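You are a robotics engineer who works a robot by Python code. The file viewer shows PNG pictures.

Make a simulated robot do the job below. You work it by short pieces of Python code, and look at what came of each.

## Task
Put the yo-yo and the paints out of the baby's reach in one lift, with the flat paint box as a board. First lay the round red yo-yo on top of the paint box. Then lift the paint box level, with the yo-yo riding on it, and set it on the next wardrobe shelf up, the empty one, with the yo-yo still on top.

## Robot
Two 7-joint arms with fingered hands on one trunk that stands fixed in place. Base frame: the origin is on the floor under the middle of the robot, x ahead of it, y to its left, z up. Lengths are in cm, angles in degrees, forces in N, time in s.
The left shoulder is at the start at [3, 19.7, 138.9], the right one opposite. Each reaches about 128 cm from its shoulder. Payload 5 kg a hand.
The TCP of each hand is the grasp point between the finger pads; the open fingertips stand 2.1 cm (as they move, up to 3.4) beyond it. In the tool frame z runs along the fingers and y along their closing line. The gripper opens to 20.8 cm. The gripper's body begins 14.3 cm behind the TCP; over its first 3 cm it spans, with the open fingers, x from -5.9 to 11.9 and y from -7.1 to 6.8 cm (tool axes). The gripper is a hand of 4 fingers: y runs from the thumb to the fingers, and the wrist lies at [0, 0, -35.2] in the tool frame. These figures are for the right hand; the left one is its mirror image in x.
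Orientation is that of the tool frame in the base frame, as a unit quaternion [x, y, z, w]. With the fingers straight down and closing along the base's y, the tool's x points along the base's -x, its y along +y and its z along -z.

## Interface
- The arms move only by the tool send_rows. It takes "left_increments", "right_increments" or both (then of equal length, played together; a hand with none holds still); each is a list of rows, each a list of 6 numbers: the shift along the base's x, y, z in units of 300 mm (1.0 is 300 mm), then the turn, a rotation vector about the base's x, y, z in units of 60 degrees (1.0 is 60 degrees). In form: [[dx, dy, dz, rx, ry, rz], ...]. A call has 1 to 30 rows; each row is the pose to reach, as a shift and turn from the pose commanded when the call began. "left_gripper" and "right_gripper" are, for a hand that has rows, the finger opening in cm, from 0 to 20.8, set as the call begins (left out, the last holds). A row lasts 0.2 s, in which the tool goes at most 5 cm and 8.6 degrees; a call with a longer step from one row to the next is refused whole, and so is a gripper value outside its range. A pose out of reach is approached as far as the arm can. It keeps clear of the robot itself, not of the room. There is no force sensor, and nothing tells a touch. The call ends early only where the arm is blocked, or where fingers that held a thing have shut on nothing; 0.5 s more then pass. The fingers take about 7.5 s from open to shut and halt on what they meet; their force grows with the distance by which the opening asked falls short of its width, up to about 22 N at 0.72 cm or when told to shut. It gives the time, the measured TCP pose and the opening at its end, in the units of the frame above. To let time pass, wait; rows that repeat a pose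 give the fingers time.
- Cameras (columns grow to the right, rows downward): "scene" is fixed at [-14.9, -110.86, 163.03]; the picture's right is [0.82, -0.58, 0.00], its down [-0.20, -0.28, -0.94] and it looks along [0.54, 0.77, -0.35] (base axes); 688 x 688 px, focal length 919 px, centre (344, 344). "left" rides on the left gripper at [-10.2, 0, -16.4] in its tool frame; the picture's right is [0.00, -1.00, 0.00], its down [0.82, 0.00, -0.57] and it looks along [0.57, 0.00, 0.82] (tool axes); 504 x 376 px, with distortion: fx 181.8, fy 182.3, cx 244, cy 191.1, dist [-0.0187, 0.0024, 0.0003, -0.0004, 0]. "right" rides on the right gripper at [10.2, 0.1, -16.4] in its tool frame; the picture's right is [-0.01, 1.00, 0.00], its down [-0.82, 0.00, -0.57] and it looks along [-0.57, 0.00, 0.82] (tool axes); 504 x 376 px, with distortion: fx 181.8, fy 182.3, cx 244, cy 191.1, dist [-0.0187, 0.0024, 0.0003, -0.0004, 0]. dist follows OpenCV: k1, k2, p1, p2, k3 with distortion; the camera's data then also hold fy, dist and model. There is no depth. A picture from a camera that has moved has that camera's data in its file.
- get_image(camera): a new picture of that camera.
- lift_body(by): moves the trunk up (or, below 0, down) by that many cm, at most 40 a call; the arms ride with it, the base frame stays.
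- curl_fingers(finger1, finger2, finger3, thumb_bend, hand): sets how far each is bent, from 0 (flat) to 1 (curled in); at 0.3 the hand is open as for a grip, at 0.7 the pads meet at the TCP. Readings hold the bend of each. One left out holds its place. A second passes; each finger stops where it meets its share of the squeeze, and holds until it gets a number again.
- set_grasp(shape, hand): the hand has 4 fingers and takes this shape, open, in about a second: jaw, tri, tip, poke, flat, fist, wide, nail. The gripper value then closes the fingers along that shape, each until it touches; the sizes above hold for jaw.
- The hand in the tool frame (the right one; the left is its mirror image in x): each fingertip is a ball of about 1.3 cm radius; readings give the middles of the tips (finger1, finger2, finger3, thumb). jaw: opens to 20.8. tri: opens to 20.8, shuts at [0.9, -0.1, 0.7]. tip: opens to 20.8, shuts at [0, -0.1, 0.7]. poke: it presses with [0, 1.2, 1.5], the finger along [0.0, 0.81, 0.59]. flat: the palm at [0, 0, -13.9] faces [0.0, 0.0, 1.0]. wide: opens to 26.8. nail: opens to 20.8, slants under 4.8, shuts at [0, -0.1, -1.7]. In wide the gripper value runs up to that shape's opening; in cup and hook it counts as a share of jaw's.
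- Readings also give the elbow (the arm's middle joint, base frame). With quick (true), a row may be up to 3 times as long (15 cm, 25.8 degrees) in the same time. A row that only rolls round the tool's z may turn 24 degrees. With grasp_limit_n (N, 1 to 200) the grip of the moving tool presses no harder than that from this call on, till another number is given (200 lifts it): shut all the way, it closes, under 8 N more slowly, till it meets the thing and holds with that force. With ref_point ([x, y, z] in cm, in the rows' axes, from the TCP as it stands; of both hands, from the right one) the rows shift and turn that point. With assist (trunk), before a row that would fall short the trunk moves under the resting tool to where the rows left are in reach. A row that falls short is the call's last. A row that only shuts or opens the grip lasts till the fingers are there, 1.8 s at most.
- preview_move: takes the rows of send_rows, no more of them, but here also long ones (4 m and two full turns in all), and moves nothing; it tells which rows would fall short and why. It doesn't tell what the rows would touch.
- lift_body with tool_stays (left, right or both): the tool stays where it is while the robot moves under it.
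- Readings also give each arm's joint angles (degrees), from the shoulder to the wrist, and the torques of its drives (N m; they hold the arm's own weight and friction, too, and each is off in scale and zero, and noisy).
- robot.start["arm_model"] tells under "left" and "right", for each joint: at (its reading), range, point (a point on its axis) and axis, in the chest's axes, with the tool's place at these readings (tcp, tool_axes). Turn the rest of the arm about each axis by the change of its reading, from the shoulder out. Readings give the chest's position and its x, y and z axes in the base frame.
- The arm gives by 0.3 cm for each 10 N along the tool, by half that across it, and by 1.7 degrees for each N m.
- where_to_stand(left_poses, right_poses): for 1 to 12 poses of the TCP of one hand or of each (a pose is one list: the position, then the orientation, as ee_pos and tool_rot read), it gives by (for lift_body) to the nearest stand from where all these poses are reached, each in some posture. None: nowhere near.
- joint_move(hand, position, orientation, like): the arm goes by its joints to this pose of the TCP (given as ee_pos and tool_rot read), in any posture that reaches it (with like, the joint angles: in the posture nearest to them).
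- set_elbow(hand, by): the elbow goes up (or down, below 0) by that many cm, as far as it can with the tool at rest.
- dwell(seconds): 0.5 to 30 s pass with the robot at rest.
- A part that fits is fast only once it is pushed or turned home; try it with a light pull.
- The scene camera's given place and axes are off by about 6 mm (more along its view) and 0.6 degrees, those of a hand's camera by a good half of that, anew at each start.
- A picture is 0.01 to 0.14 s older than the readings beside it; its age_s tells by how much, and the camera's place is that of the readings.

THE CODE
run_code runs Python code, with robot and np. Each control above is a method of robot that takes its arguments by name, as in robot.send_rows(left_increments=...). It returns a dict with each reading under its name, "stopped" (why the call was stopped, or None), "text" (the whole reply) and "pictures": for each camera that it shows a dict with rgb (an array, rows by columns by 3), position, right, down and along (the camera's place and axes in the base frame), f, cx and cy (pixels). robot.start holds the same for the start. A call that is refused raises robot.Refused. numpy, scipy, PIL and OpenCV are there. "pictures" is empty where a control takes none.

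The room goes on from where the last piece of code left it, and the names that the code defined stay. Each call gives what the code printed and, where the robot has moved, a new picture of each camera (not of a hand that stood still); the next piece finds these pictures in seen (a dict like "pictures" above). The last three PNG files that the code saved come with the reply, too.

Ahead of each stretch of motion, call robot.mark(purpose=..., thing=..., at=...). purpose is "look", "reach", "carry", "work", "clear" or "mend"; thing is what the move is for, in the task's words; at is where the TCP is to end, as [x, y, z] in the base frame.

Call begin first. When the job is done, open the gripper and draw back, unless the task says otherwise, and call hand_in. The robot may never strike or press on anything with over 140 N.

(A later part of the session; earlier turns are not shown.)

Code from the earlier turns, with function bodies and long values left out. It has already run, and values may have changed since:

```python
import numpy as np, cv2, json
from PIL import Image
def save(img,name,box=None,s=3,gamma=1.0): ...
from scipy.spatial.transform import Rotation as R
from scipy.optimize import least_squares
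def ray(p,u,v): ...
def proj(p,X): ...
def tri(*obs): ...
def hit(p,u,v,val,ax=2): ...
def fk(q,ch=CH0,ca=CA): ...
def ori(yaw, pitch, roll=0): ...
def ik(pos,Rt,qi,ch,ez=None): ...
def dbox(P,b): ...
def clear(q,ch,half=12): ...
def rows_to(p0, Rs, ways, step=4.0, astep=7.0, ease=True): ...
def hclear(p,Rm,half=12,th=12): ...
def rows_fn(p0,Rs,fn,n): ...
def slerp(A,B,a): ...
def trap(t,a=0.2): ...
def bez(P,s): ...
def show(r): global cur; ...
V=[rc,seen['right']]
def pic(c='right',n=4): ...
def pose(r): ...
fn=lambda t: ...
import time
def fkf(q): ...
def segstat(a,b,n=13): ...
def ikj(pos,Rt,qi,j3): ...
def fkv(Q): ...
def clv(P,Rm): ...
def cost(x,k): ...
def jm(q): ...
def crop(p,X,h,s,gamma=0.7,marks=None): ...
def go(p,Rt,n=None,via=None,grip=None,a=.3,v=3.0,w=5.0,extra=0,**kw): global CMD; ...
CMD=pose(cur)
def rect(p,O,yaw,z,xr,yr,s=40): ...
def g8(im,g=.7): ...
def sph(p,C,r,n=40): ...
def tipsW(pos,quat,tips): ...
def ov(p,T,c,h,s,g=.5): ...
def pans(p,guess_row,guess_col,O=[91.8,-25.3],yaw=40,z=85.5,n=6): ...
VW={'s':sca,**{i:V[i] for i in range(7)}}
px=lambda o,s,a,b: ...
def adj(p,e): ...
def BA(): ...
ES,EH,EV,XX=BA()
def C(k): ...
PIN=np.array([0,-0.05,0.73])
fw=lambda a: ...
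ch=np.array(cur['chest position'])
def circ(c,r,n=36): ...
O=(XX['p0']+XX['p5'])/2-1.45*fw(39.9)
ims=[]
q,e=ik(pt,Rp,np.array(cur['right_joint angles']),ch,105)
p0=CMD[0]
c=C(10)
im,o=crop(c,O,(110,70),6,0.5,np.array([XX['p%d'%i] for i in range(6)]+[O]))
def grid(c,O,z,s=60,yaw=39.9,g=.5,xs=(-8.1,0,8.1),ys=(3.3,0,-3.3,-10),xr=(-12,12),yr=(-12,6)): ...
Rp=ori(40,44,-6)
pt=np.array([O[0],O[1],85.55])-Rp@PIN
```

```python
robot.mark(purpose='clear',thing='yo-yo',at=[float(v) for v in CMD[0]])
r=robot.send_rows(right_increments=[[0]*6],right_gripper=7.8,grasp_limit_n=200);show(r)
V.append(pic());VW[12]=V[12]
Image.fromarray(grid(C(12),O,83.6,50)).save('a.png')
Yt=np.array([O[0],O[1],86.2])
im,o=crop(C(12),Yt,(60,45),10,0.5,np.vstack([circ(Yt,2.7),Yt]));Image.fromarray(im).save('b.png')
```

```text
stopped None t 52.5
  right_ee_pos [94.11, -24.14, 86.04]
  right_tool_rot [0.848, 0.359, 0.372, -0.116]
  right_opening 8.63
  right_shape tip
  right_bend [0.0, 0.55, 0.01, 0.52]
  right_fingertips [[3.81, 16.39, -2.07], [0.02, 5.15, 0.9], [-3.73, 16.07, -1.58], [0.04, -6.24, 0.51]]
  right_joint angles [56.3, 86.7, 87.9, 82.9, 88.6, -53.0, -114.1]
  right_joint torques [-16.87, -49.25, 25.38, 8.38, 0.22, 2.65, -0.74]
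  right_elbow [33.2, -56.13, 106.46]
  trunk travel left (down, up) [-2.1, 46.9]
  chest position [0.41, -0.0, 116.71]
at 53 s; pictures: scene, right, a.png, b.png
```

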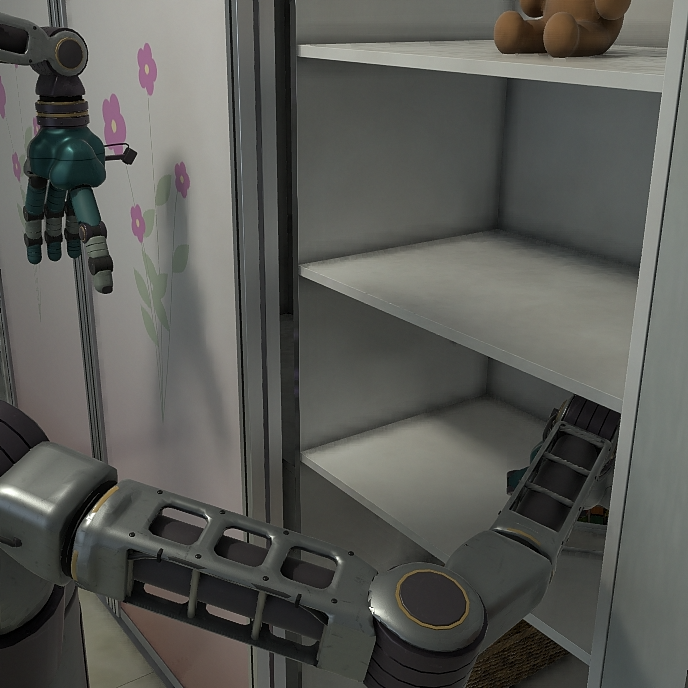

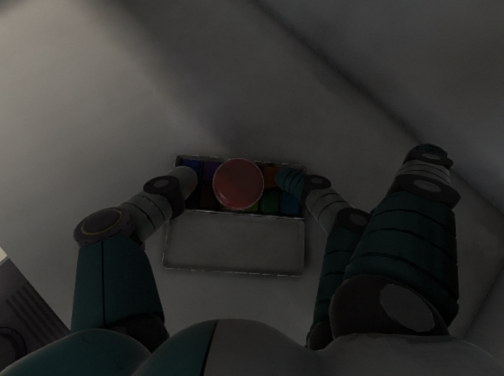

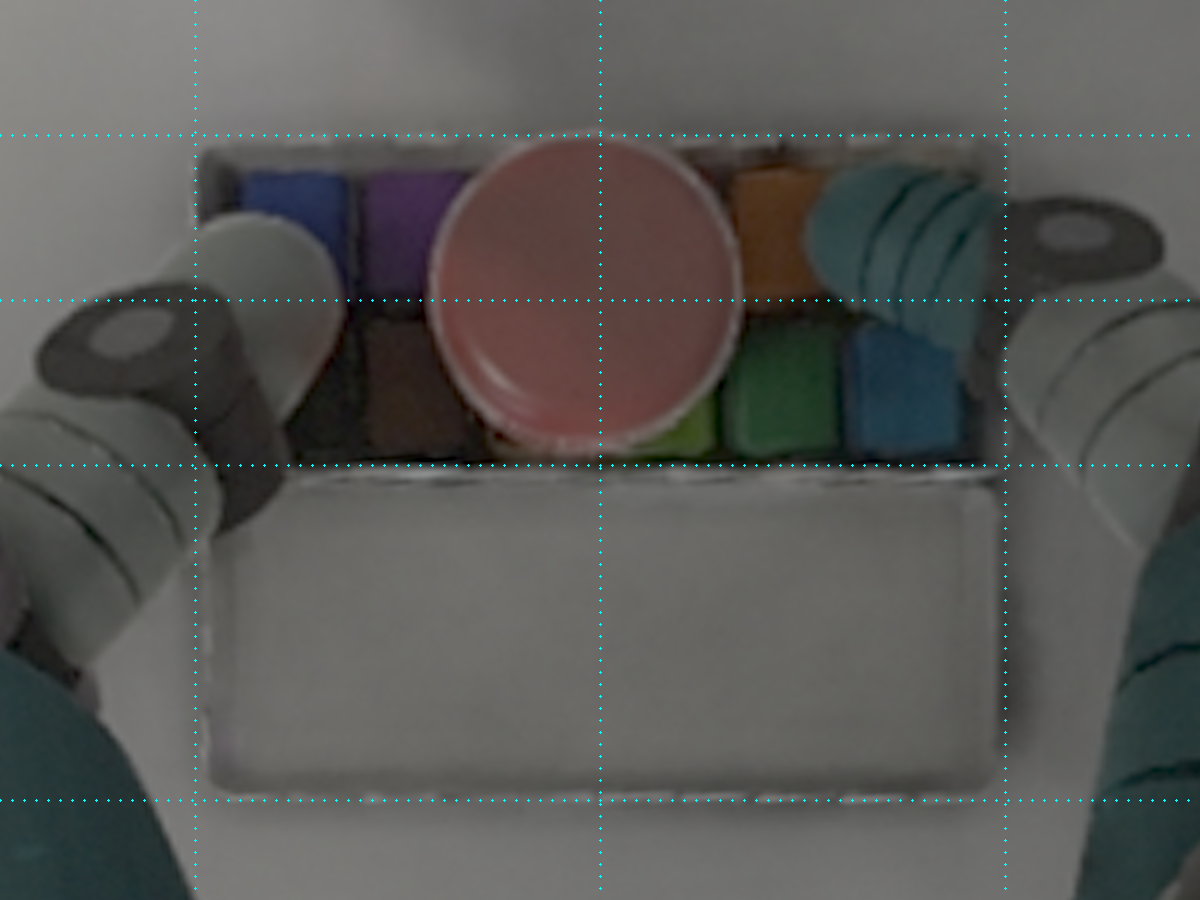

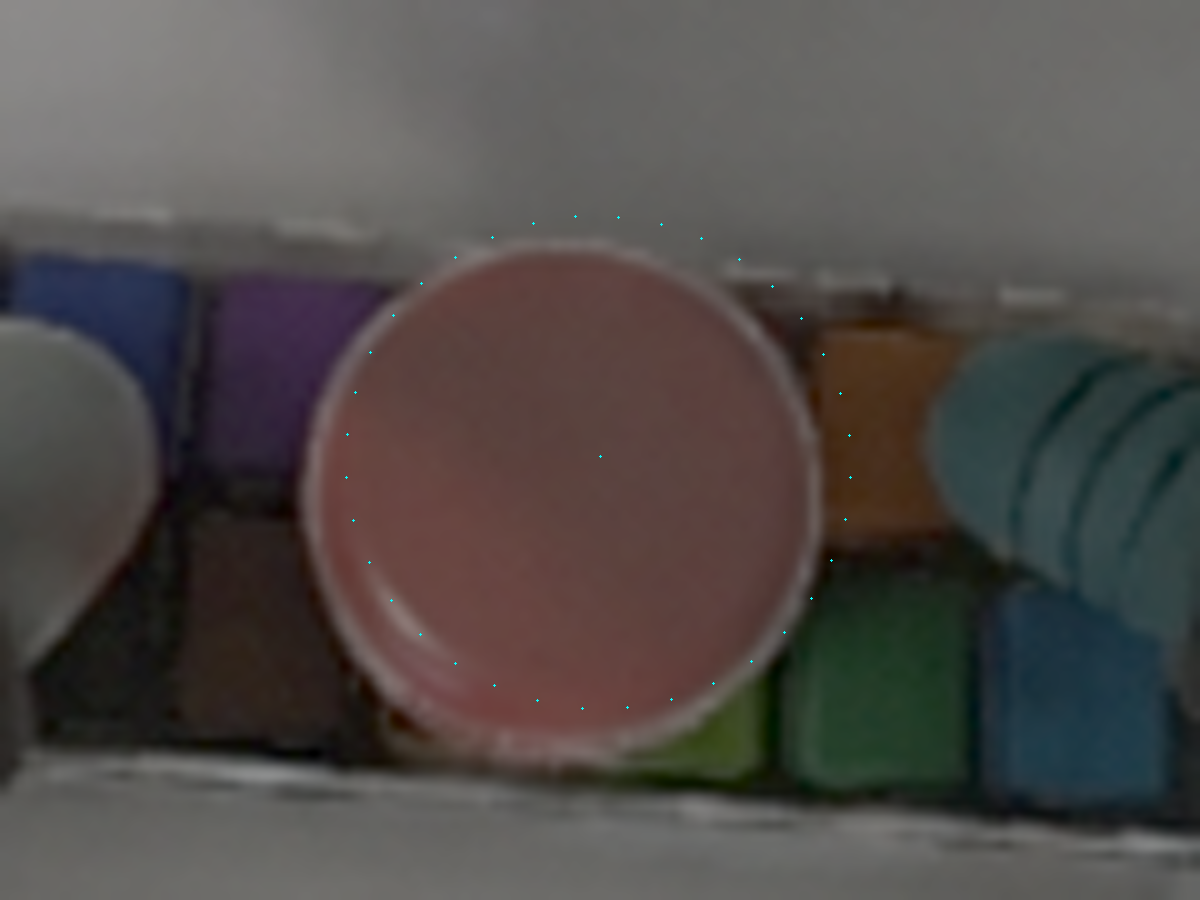

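```python
rt=lambda a:np.array([np.sin(np.radians(a)),-np.cos(np.radians(a)),0])
def boxpose(th,f3,mid,pitch=40,yaw=39.9,dz=0.15):
    th,f3=np.array(th),np.array(f3)
    def f(x):
        d=ori(x[0],pitch,x[1])@(f3-th);return [d@fw(yaw),d[2]+dz]
    x=least_squares(f,[yaw,-10]).x;Rb=ori(x[0],pitch,x[1]);u=(f3-th)/np.linalg.norm(f3-th)
    m=((th+1.5*u)+(f3-1.3*u))/2
    return np.array(mid)-Rb@m,Rb,x
G=O-1.45*fw(39.9)-0.05*rt(39.9);G[2]=83.45
pb,Rb,x=boxpose([0,-9.5,1.3],[-3.7,9.25,1.5],G);print(pb,x)
robot.mark(purpose='reach',thing='paint box',at=[float(v) for v in pb])
r=go(pb+[0,0,1.9],Rb,via=[CMD[0]+[0,0,1.5]],n=6,grip=19.5)
r=robot.curl_fingers(finger1=0.25,finger2=0.25,finger3=0.35,thumb_bend=0.34,hand='right');show(r)
V.append(pic());VW[13]=V[13]
print(tipsW(cur['right_ee_pos'],cur['right_tool_rot'],cur['right_fingertips']))
Image.fromarray(grid(C(13),O,83.6,45,xr=(-15,15))).save('a.png')
```

```text
[ 93.21 -24.47  85.76] [ 39.49 -11.08]
stopped None t 54.4
  right_ee_pos [93.33, -24.39, 87.57]
  right_tool_rot [0.821, 0.388, 0.407, -0.105]
  right_opening 19.53
  right_shape tip
  right_bend [0.0, 0.32, 0.0, 0.32]
  right_fingertips [[3.69, 16.38, -1.89], [0.01, 11.05, 0.93], [-3.71, 16.42, -1.93], [-0.01, -11.29, 0.62]]
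  right_joint angles [59.5, 88.0, 89.8, 86.8, 87.6, -50.7, -118.6]
  right_joint torques [-18.0, -49.08, 27.83, 7.94, 0.55, 3.31, -0.66]
  right_elbow [31.0, -57.18, 105.05]
  trunk travel left (down, up) [-2.1, 46.9]
  chest position [0.41, -0.01, 116.69]
err [ 0.12  0.08 -0.09] [-0.06  0.37  0.11]
stopped None t 55.7
  right_ee_pos [93.34, -24.38, 87.57]
  right_tool_rot [0.821, 0.388, 0.407, -0.105]
  right_opening 23.54
  right_shape fingers
  right_bend [0.16, 0.26, 0.15, 0.31]
  right_fingertips [[3.74, 13.88, -0.02], [-0.03, 12.44, 0.61], [-3.73, 14.1, -0.2], [0.03, -10.92, 0.58]]
  right_joint angles [59.4, 88.0, 89.7, 86.7, 87.7, -50.7, -118.7]
  right_joint torques [-17.23, -49.05, 26.72, 8.92, 0.46, 3.65, -0.52]
  right_elbow [31.0, -57.18, 105.05]
  trunk travel left (down, up) [-2.1, 46.9]
  chest position [0.41, -0.01, 116.69]
[[104.72 -31.73  92.37]
 [102.66 -32.52  88.93]
 [102.02 -36.08  86.93]
 [ 85.81 -16.68  85.65]]
at 56 s; pictures: scene, right, a.png
```

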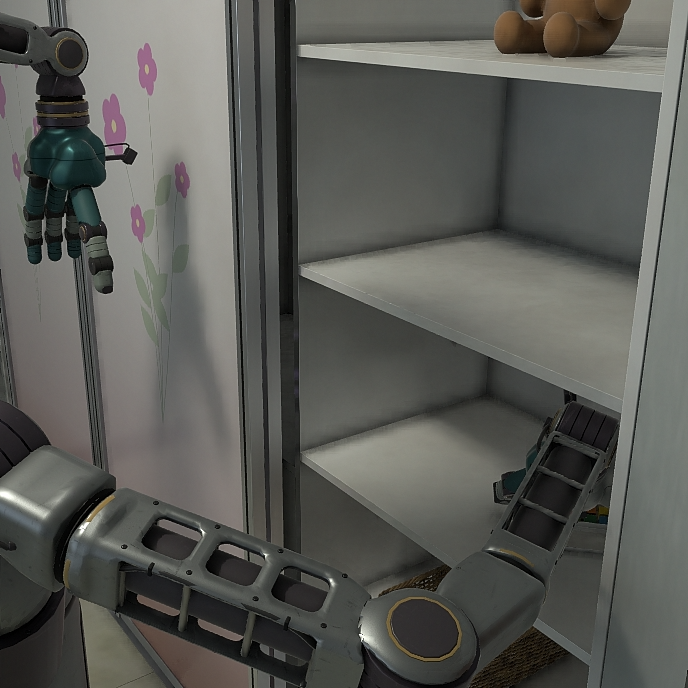

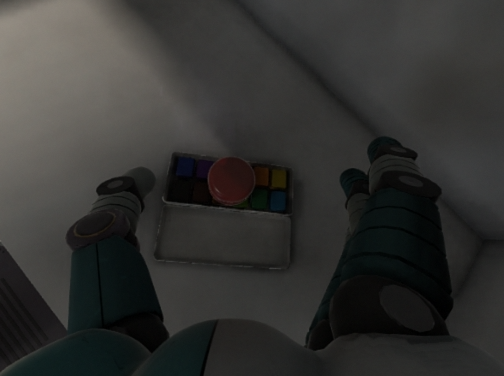

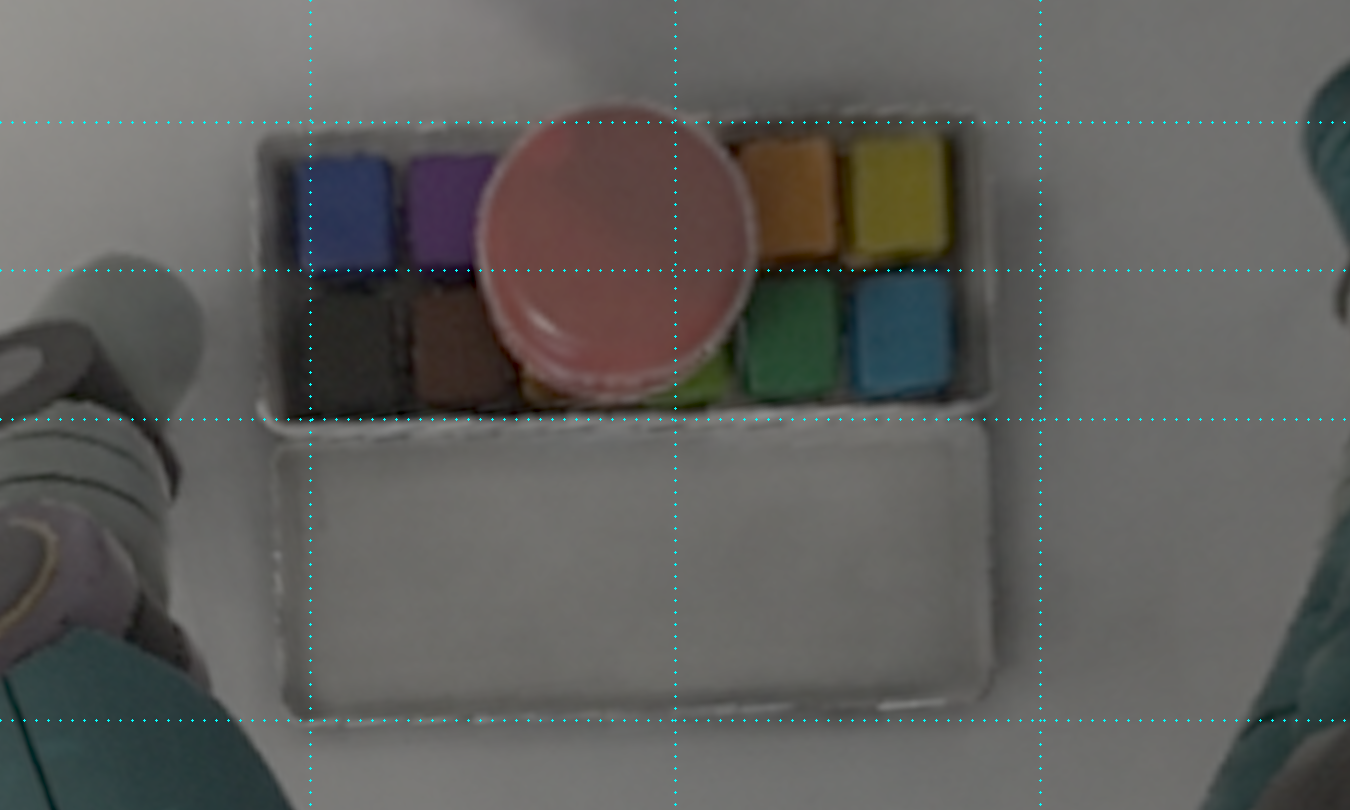

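```python
def tipsnow():
    pv=robot.preview_move(right_increments=[[0]*6]);W=np.array([v for k,v in pv.items() if 'fingertips' in k][0])
    return W,(W-CMD[0])@CMD[1]
print(tipsnow())
V[13]=pic();VW[13]=V[13]
YAW=41.7;O2=O-1.1*rt(39.9)+0.05*fw(39.9)
Image.fromarray(grid(C(13),O2,83.6,45,yaw=YAW,xr=(-15,15))).save('a.png')
```

```text
(array([[104.6, -31.8,  92.4],
       [102.4, -32.5,  89.1],
       [101.9, -36.1,  87. ],
       [ 85.7, -16.7,  85.6]]), array([[  3.69,  13.87,   0.12],
       [  0.02,  12.28,   0.6 ],
       [ -3.72,  14.05,  -0.1 ],
       [ -0.02, -10.98,   0.67]]))
at 56 s; pictures: scene, a.png
```

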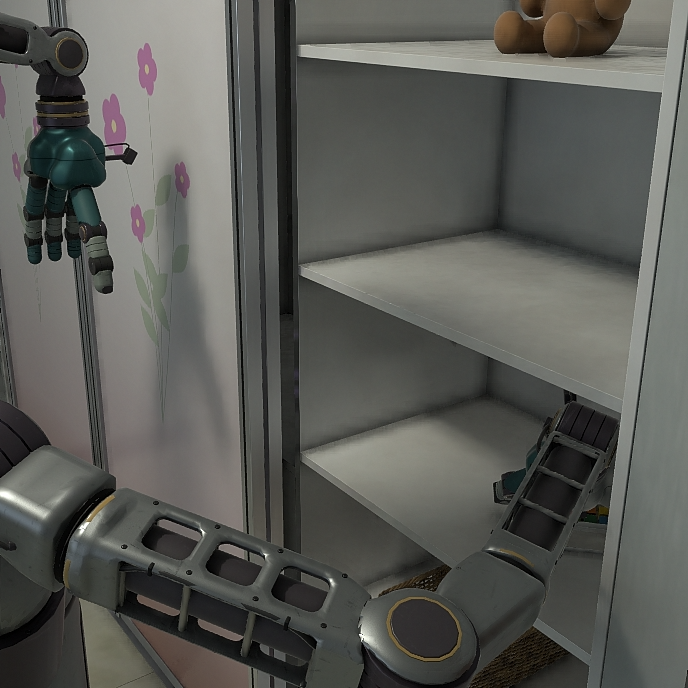

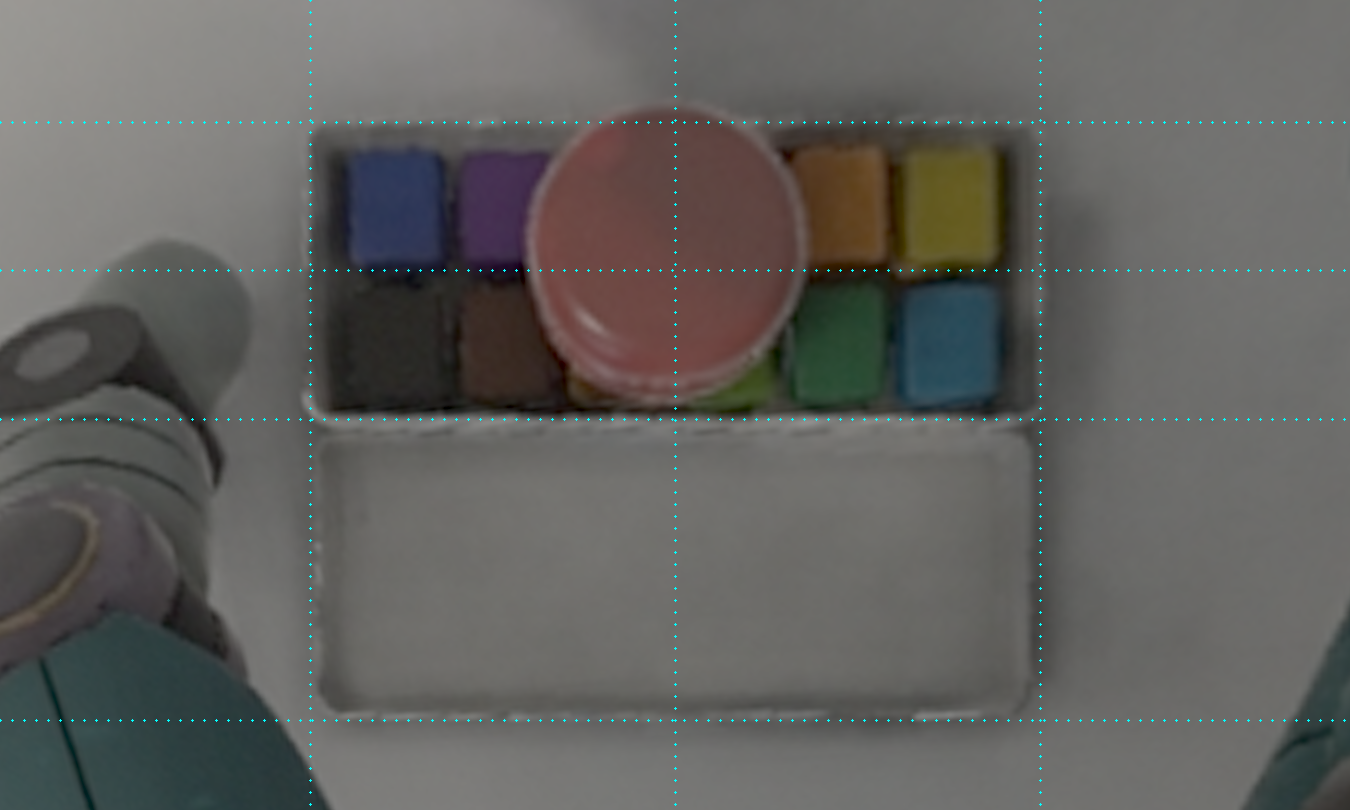

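```python
O2=O2-0.03*rt(YAW)
G=O2-1.45*fw(YAW);G[2]=83.45
pb,Rb,x=boxpose([0,-10.25,.58],[-3.7,8.5,.9],G,yaw=YAW);print(pb,x)
robot.mark(purpose='reach',thing='paint box',at=[float(v) for v in pb])
r=go(pb,Rb,via=[pb+[0,0,1.2]],n=7)
V.append(pic());VW[14]=V[14]
def rel(W,Oc=None):
    Oc=O2 if Oc is None else Oc
    return np.c_[(W-Oc)@rt(YAW),(W-Oc)@fw(YAW),W[:,2]]
TW=lambda:tipsW(cur['right_ee_pos'],cur['right_tool_rot'],cur['right_fingertips'])
print(rel(TW()))
Image.fromarray(grid(C(14),O2,83.6,45,yaw=YAW,xr=(-15,15))).save('a.png')
```

```text
[ 93.5  -23.81  85.45] [ 40.83 -11.38]
stopped None t 57.6
  right_ee_pos [93.55, -23.66, 85.55]
  right_tool_rot [0.815, 0.398, 0.406, -0.114]
  right_opening 22.71
  right_shape fingers
  right_bend [0.25, 0.25, 0.32, 0.32]
  right_fingertips [[3.63, 12.64, 0.46], [-0.05, 12.48, 0.55], [-3.74, 11.09, 0.81], [-0.07, -11.4, 0.19]]
  right_joint angles [58.9, 89.5, 89.1, 84.7, 89.2, -50.2, -122.5]
  right_joint torques [-16.89, -48.12, 22.84, 9.32, 0.38, 2.51, -0.94]
  right_elbow [31.33, -55.83, 104.13]
  trunk travel left (down, up) [-2.1, 46.9]
  chest position [0.4, -0.01, 116.69]
err [0.05 0.15 0.1 ] [0.51 0.62 0.22]
[[ 12.11   3.5   89.72]
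 [ 12.61   1.22  86.87]
 [ 11.91  -1.08  83.74]
 [-10.87  -1.84  83.81]]
at 58 s; pictures: scene, right, a.png
```

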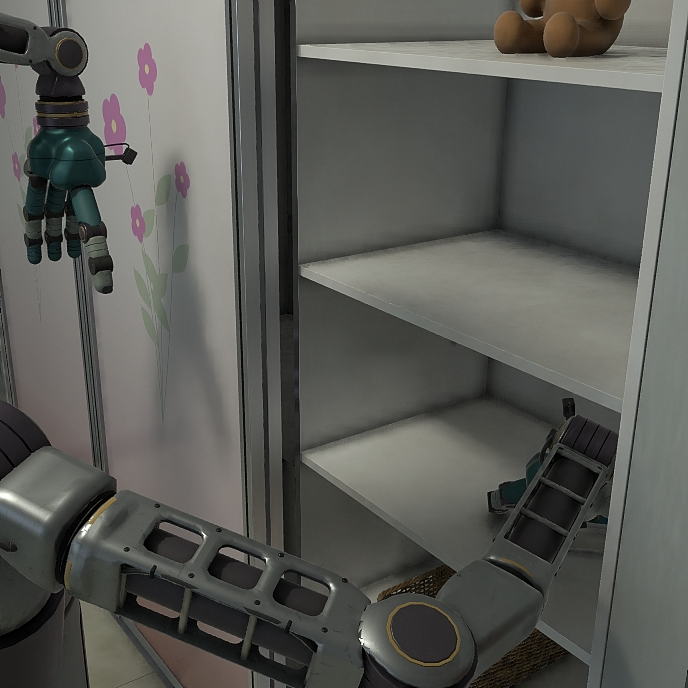

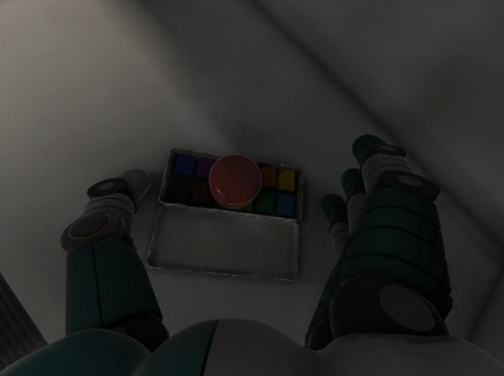

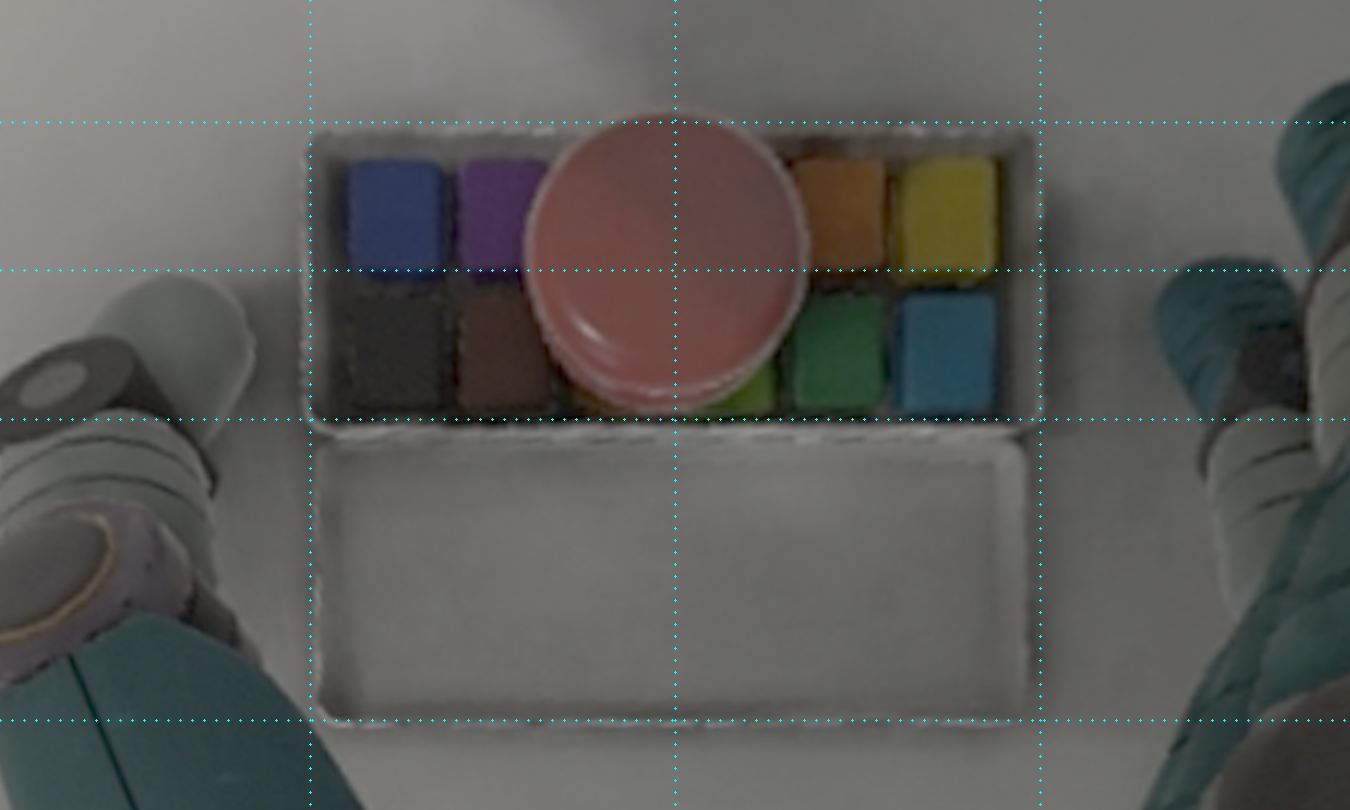

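```python
G=O2-1.5*fw(YAW);G[2]=83.58
pb,Rb,x=boxpose([0,-10.5,.58],[-3.7,8.25,.9],G,yaw=YAW,dz=0.4);print(pb,x)
r=go(pb,Rb,n=2);print(rel(TW()))
r=robot.curl_fingers(finger3=0.6,thumb_bend=0.55,hand='right');show(r);print(rel(TW()))
V.append(pic());VW[15]=V[15]
Image.fromarray(grid(C(15),O2,83.6,45,yaw=YAW,xr=(-15,15))).save('a.png')
```

```text
[ 93.67 -24.02  85.61] [ 41.45 -10.4 ]
stopped None t 58.6
  right_ee_pos [93.67, -23.99, 85.69]
  right_tool_rot [0.815, 0.397, 0.405, -0.115]
  right_opening 21.79
  right_shape fingers
  right_bend [0.25, 0.25, 0.35, 0.33]
  right_fingertips [[3.63, 12.64, 0.46], [-0.05, 12.48, 0.55], [-3.7, 10.32, 0.93], [0.01, -10.41, 0.62]]
  right_joint angles [58.8, 89.4, 89.2, 84.2, 89.6, -50.4, -122.8]
  right_joint torques [-16.84, -49.17, 27.28, 9.15, 0.7, 3.39, -0.61]
  right_elbow [31.64, -56.05, 103.97]
  trunk travel left (down, up) [-2.1, 46.9]
  chest position [0.41, -0.0, 116.69]
err [0.   0.03 0.08] [0.04 0.28 0.19]
[[12.45  3.37 89.82]
 [12.94  1.09 86.97]
 [11.46 -1.19 83.69]
 [-9.59 -1.47 83.9 ]]
stopped None t 59.9
  right_ee_pos [93.58, -23.96, 85.72]
  right_tool_rot [0.815, 0.396, 0.405, -0.119]
  right_opening 19.94
  right_shape fingers
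  right_bend [0.25, 0.25, 0.37, 0.34]
  right_fingertips [[3.63, 12.64, 0.46], [-0.05, 12.48, 0.55], [-3.69, 9.77, 1.0], [-0.08, -8.58, 1.25]]
  right_joint angles [58.7, 89.5, 89.4, 83.9, 90.1, -50.7, -123.0]
  right_joint torques [-17.3, -49.22, 25.85, 8.11, -0.01, 3.16, -0.83]
  right_elbow [31.64, -56.05, 103.97]
  trunk travel left (down, up) [-2.1, 46.9]
  chest position [0.39, -0.0, 116.69]
[[12.39  3.33 89.77]
 [12.87  1.05 86.91]
 [10.82 -1.22 83.53]
 [-7.88 -0.89 83.77]]
at 60 s; pictures: scene, right, a.png
```

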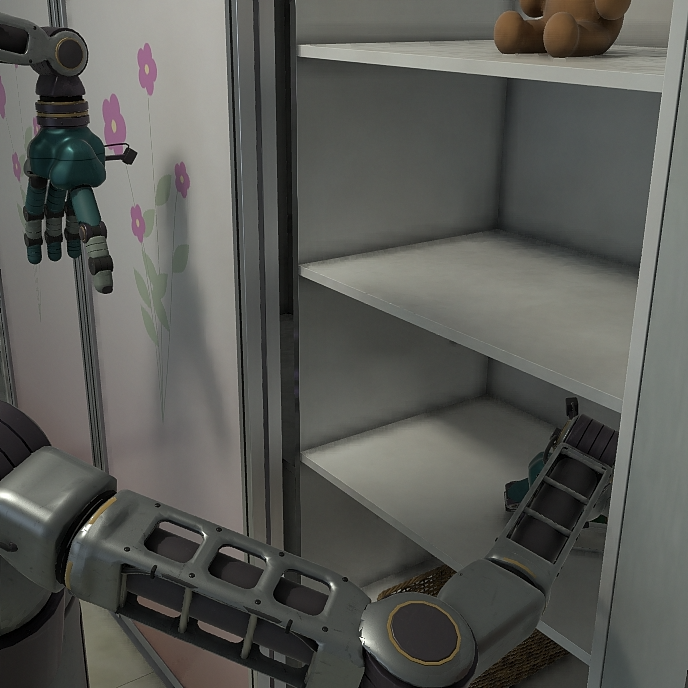

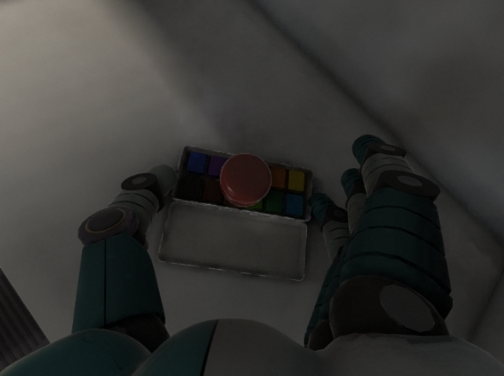

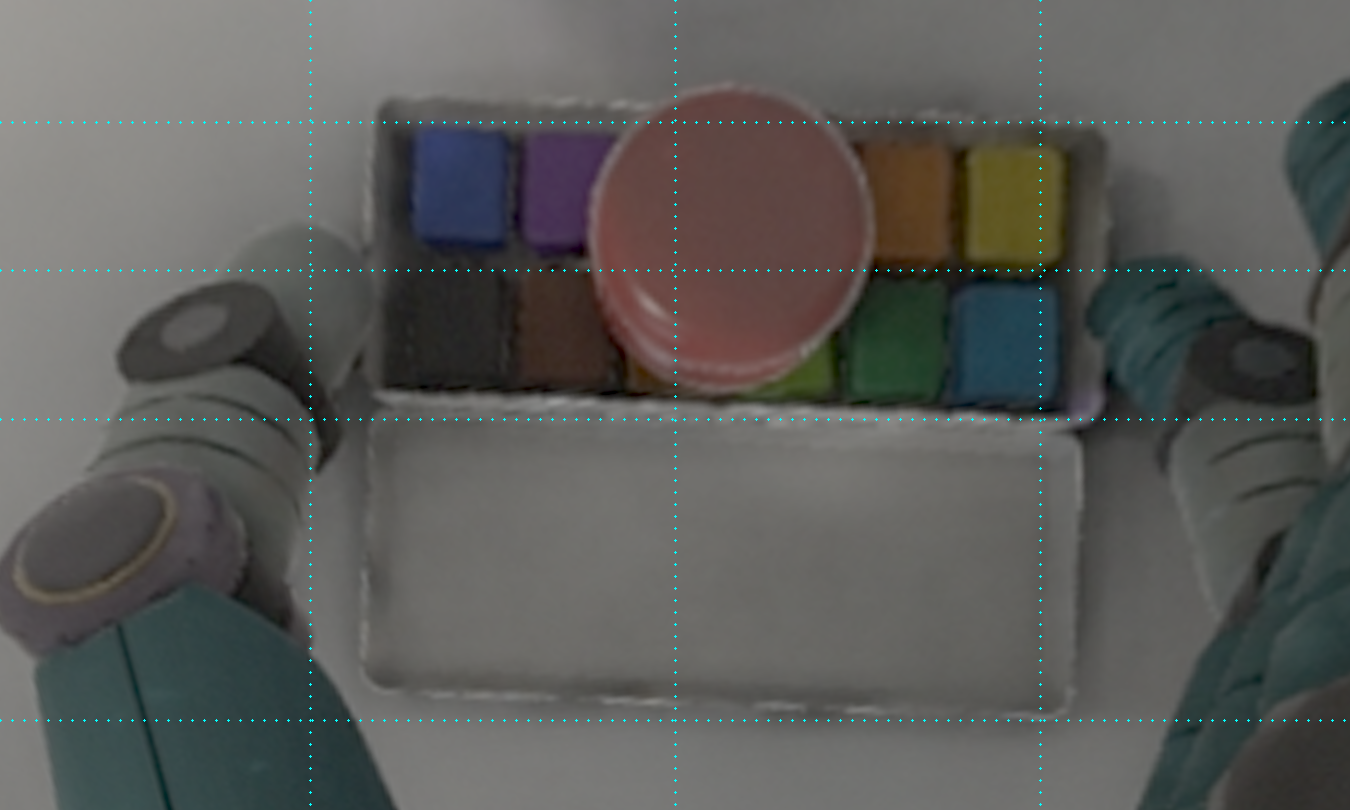

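```python
r=robot.dwell(seconds=0.8);show(r);print(rel(TW()),np.linalg.norm(TW()[2]-TW()[3]))
V.append(pic());VW[16]=V[16]
O3=O2+1.4*rt(YAW)+0.15*fw(YAW);Y3=39.4
Image.fromarray(grid(C(16),O3,83.6,45,yaw=Y3,xr=(-15,15))).save('a.png')
save(pic('scene')['rgb'],'c.png',(470,420,630,570),7,0.5)
```

```text
stopped None t 60.7
  right_ee_pos [93.58, -23.96, 85.71]
  right_tool_rot [0.816, 0.395, 0.405, -0.12]
  right_opening 19.92
  right_shape fingers
  right_bend [0.25, 0.25, 0.37, 0.34]
  right_fingertips [[3.63, 12.64, 0.46], [-0.05, 12.48, 0.55], [-3.69, 9.77, 1.0], [0.03, -8.52, 1.15]]
  right_joint angles [58.7, 89.5, 89.4, 83.9, 90.2, -50.7, -123.0]
  right_joint torques [-16.59, -49.55, 25.8, 7.18, -0.2, 3.15, -0.73]
  right_elbow [31.36, -56.17, 104.13]
  trunk travel left (down, up) [-2.1, 46.9]
  chest position [0.39, -0.0, 116.69]
[[12.41  3.31 89.72]
 [12.87  1.04 86.87]
 [10.82 -1.24 83.49]
 [-7.84 -0.87 83.94]] 18.66507433684633
at 61 s; pictures: scene, a.png, c.png
```

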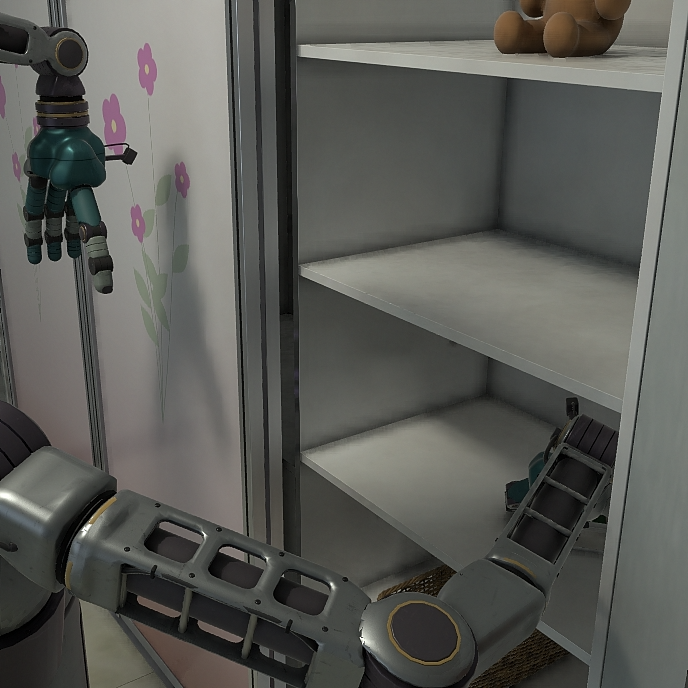

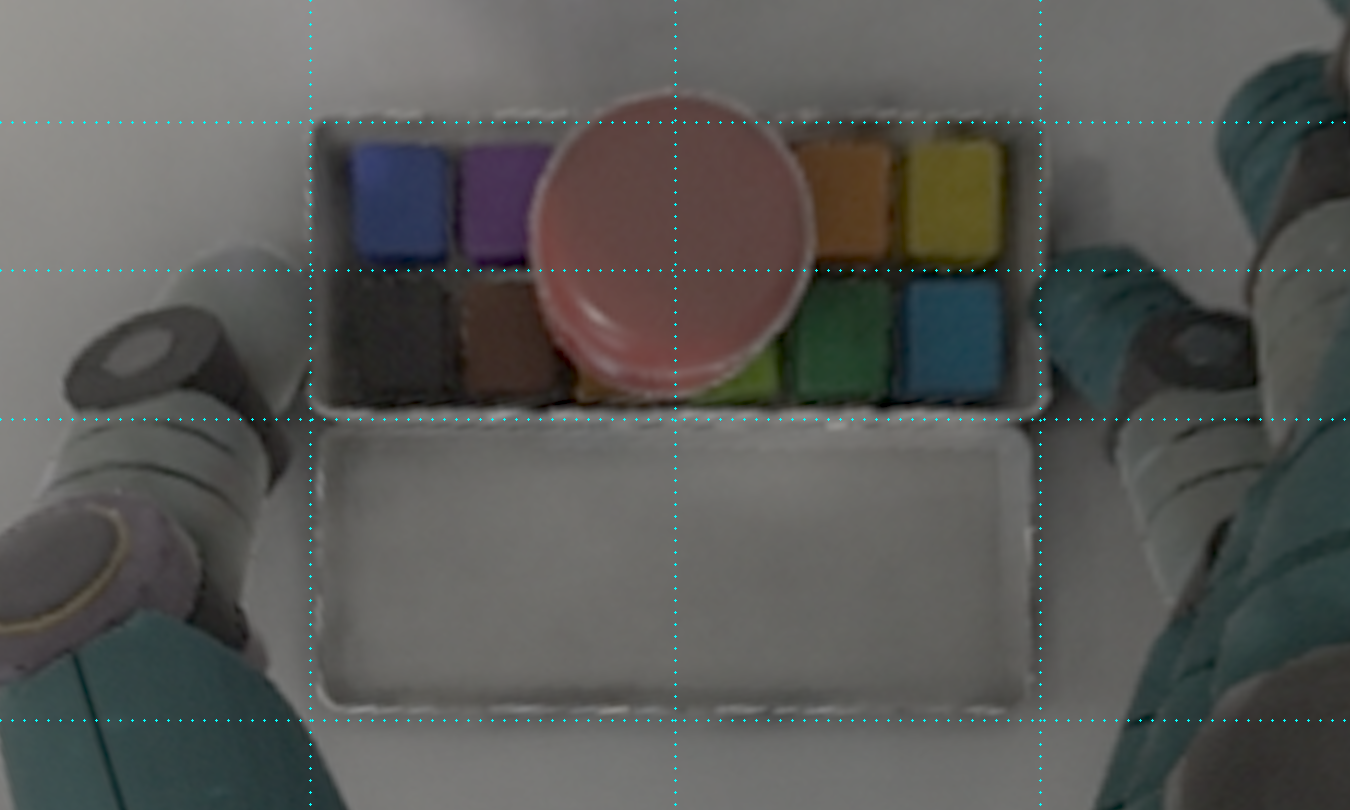

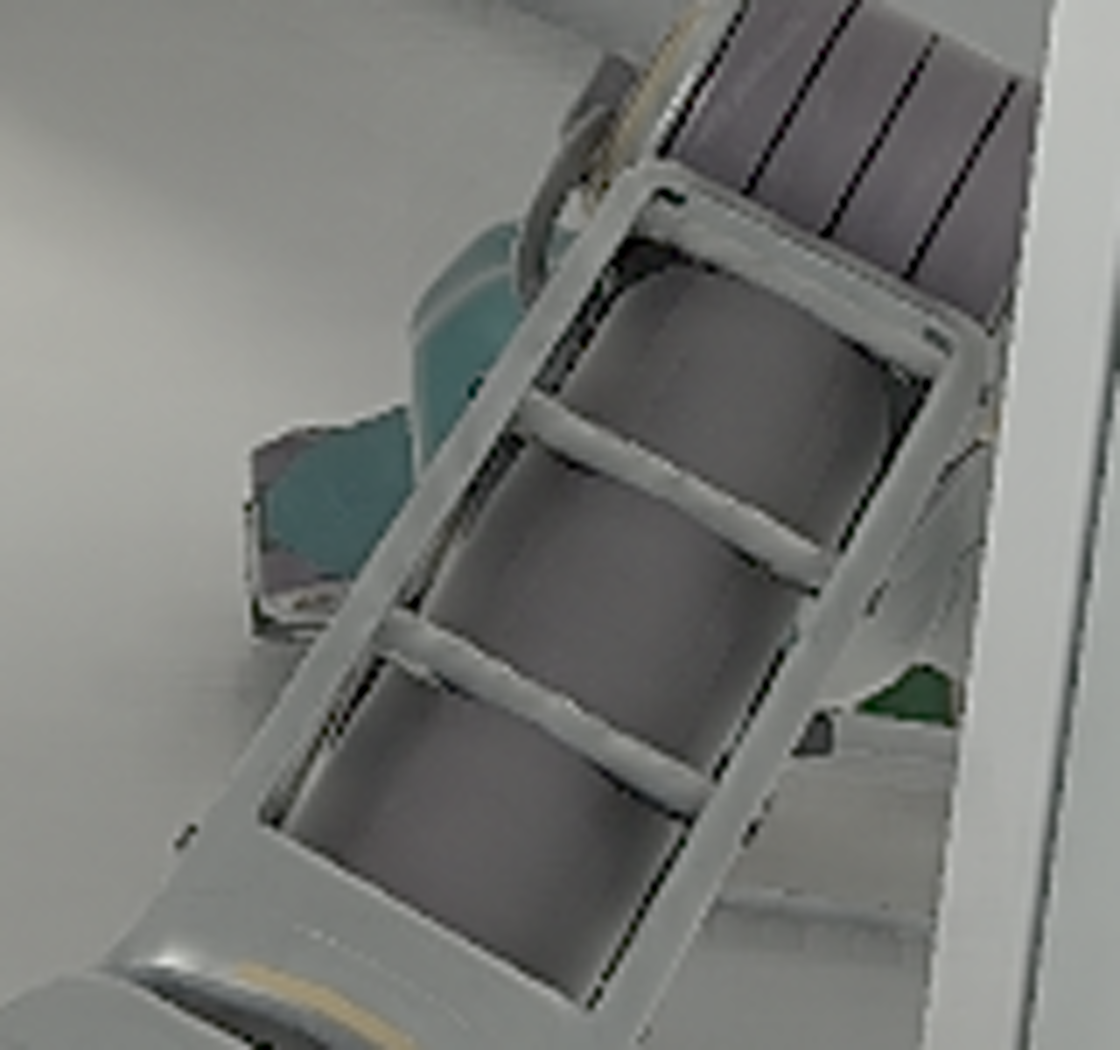

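```python
robot.mark(purpose='carry',thing='paint box',at=[88,-24,122.5])
PG,RGm=pose(cur);CG=CMD
r=go(CMD[0]+[0,0,1.5],Rb,n=6,a=.4)
print(rel(TW()),np.linalg.norm(TW()[2]-TW()[3]))
def cmp(a,b,name='a.png'):
    f=lambda p:cv2.resize(g8((p['rgb'][125:295,110:370]*(70/p['rgb'][125:295,110:370].mean())).clip(0,255),.7),None,fx=4,fy=4,interpolation=cv2.INTER_CUBIC)
    im=np.vstack([f(a),f(b)])
    for k in(0,1):
        for u,v in BC:cv2.circle(im,(int((u-110+.5)*4),int((v-125+.5)*4)+680*k),2,(0,255,255),-1)
    Image.fromarray(im).save(name)
O3=O3+0.1*fw(Y3)+0.07*rt(Y3)
BW=np.array([[O3[0],O3[1],z]+a*rt(Y3)+b*fw(Y3) for a in(-8.15,0,8.15) for b,z in((3.3,83.6),(-3.3,83.6),(-10,82.8))])
BC=proj(C(16),BW);BT=(BW-PG)@RGm
V.append(pic());cmp(V[16],V[-1])
```

```text
stopped None t 62.3
  right_ee_pos [93.67, -23.98, 87.14]
  right_tool_rot [0.815, 0.396, 0.407, -0.113]
  right_opening 19.84
  right_shape fingers
  right_bend [0.25, 0.25, 0.37, 0.34]
  right_fingertips [[3.63, 12.64, 0.46], [-0.05, 12.48, 0.55], [-3.72, 9.93, 0.97], [0.03, -8.52, 1.15]]
  right_joint angles [58.6, 88.4, 89.6, 84.6, 90.1, -50.8, -122.1]
  right_joint torques [-18.44, -49.8, 28.76, 8.72, 0.87, 3.8, -0.83]
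  right_elbow [31.46, -56.38, 104.71]
  trunk travel left (down, up) [-2.1, 46.9]
  chest position [0.43, -0.01, 116.69]
err [0.   0.04 0.03] [-0.01  0.01 -0.03]
[[12.44  3.32 91.33]
 [12.94  1.04 88.47]
 [11.08 -1.24 85.09]
 [-7.74 -0.79 85.25]] 18.828101338159406
at 62 s; pictures: scene, right, a.png
```

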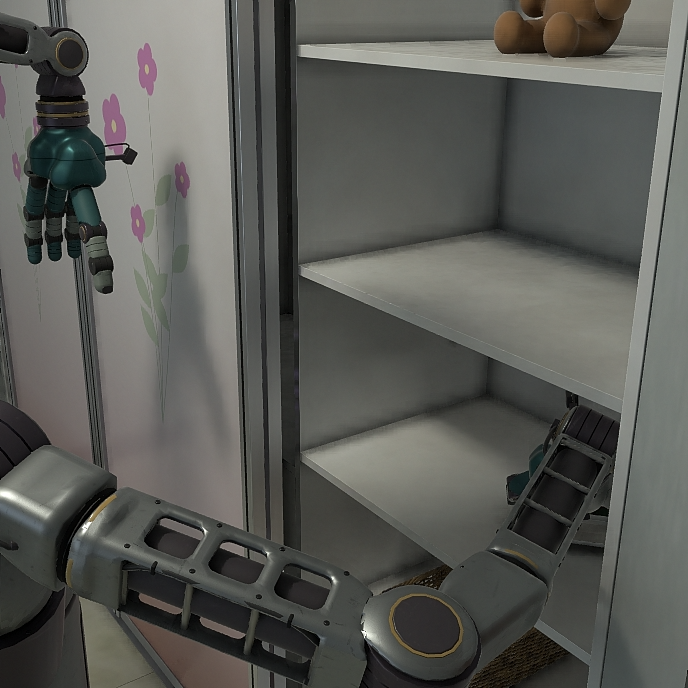

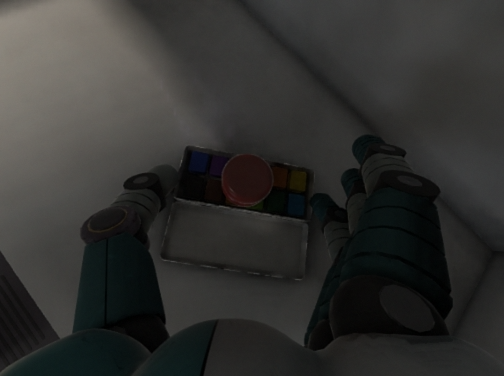

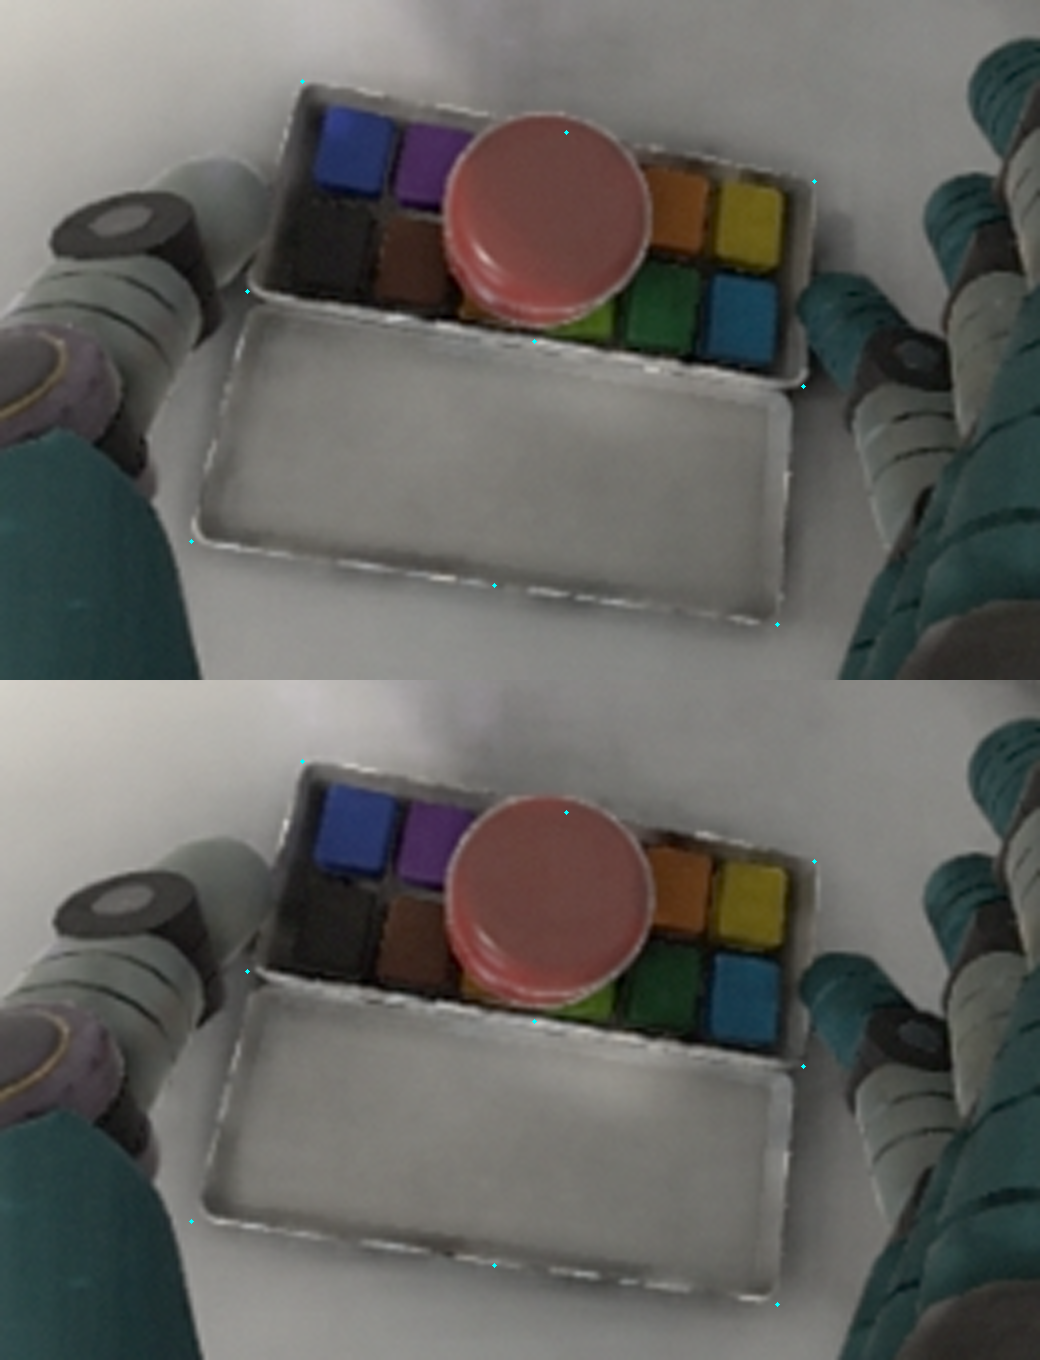

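```python
from scipy.ndimage import map_coordinates,gaussian_filter
def bp(p):
    g=np.log(p['rgb']+8);return gaussian_filter(g,(.8,.8,0))-gaussian_filter(g,(3,3,0))
c16=C(16);Ob=np.array([O3[0],O3[1],83.6]);Mb=np.c_[rt(Y3),fw(Y3),[0,0,1]]
L=[]
for a in np.arange(-8.4,8.41,.15):
    for b in np.arange(-10.3,3.5,.15):
        if b>-3.4 and abs(a)>3.6 and abs(a)<7.8:L.append([a,b,-.3 if abs(b)<2.9 else 0])
        elif b<-4 and (abs(a)>7.6 or b<-9.5):L.append([a,b,-.8])
L=np.array(L);LW=L@Mb.T+Ob;PIV=Ob-1.3*fw(Y3)
def samp(B,uv):return np.concatenate([map_coordinates(B[...,k],[uv[:,1],uv[:,0]],order=1) for k in range(3)])
REF=samp(bp(c16),proj(c16,LW))
def slip(p,x0=None):
    B=bp(p)
    def f(x):
        Rm=R.from_rotvec(Mb@np.radians(x[3:])).as_matrix()
        return samp(B,proj(c16,(LW-PIV)@Rm.T+PIV+Mb@x[:3]))-REF
    ss=[least_squares(f,np.r_[.1,0,0,t,0,0],loss='soft_l1',f_scale=.03,x_scale=[1,1,1,8,8,8]) for t in(0,4,8,13)]
    s=min(ss,key=lambda s:s.cost);return s.x,round(s.cost,2)
print(slip(seen['right']),slip(V[-1]))
time.sleep(1);g=robot.get_image(camera='right');print(g['text'],slip(pic()))
```

```text
Traceback (most recent call last):
  File "code37", line 21, in <module>
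    print(slip(seen['right']),slip(V[-1]))
          ~~~~^^^^^^^^^^^^^^^
  File "code37", line 15, in slip
    B=bp(p)
  File "code37", line 4, in bp
    g=np.log(p['rgb']+8);return gaussian_filter(g,(.8,.8,0))-gaussian_filter(g,(3,3,0))
                                ~~~~~~~~~~~~~~~^^^^^^^^^^^^^
RuntimeError: array type dtype('float16') not supported
at 62 s; pictures: none, as the robot has not moved
```

```python
def bp(p):
    g=np.log(p['rgb'].astype(float)+8);return gaussian_filter(g,(.8,.8,0))-gaussian_filter(g,(3,3,0))
print(slip(V[-1]))
g=robot.get_image(camera='right');print(g['text'],slip(pic()))
```

```text
(array([ 0.05,  0.  , -0.01,  1.78, -0.18, -0.03]), np.float64(8.45))
taken (array([ 0.05,  0.  , -0.01,  1.75, -0.18, -0.03]), np.float64(8.41))
at 62 s; pictures: none, as the robot has not moved
```

```python
r=go([79,-24.3,87.6],Rb,n=9,a=.45)
print(rel(TW()),np.linalg.norm(TW()[2]-TW()[3]))
V.append(pic());cmp(V[16],V[-1]);print(slip(V[-1]))
```

```text
stopped None t 64.5
  right_ee_pos [78.97, -24.2, 87.56]
  right_tool_rot [0.815, 0.396, 0.407, -0.113]
  right_opening 19.83
  right_shape fingers
  right_bend [0.25, 0.25, 0.37, 0.34]
  right_fingertips [[3.63, 12.64, 0.46], [-0.05, 12.48, 0.55], [-3.72, 9.93, 0.97], [-0.04, -8.39, 1.19]]
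  right_joint angles [74.6, 86.5, 89.2, 109.6, 84.1, -49.9, -110.4]
  right_joint torques [-15.28, -40.51, 28.34, 7.28, 0.24, 4.14, -0.65]
  right_elbow [19.89, -62.77, 104.48]
  trunk travel left (down, up) [-2.1, 46.9]
  chest position [0.37, -0.03, 116.72]
err [-0.03  0.1  -0.04] [-0.01  0.01 -0.03]
[[  2.83  -7.8   91.75]
 [  3.32 -10.08  88.89]
 [  1.47 -12.37  85.51]
 [-17.21 -11.91  85.6 ]] 18.687246988253786
(array([ 0.11,  0.01, -0.01,  1.7 ,  0.8 ,  0.26]), np.float64(14.98))
at 65 s; pictures: scene, right, a.png
```

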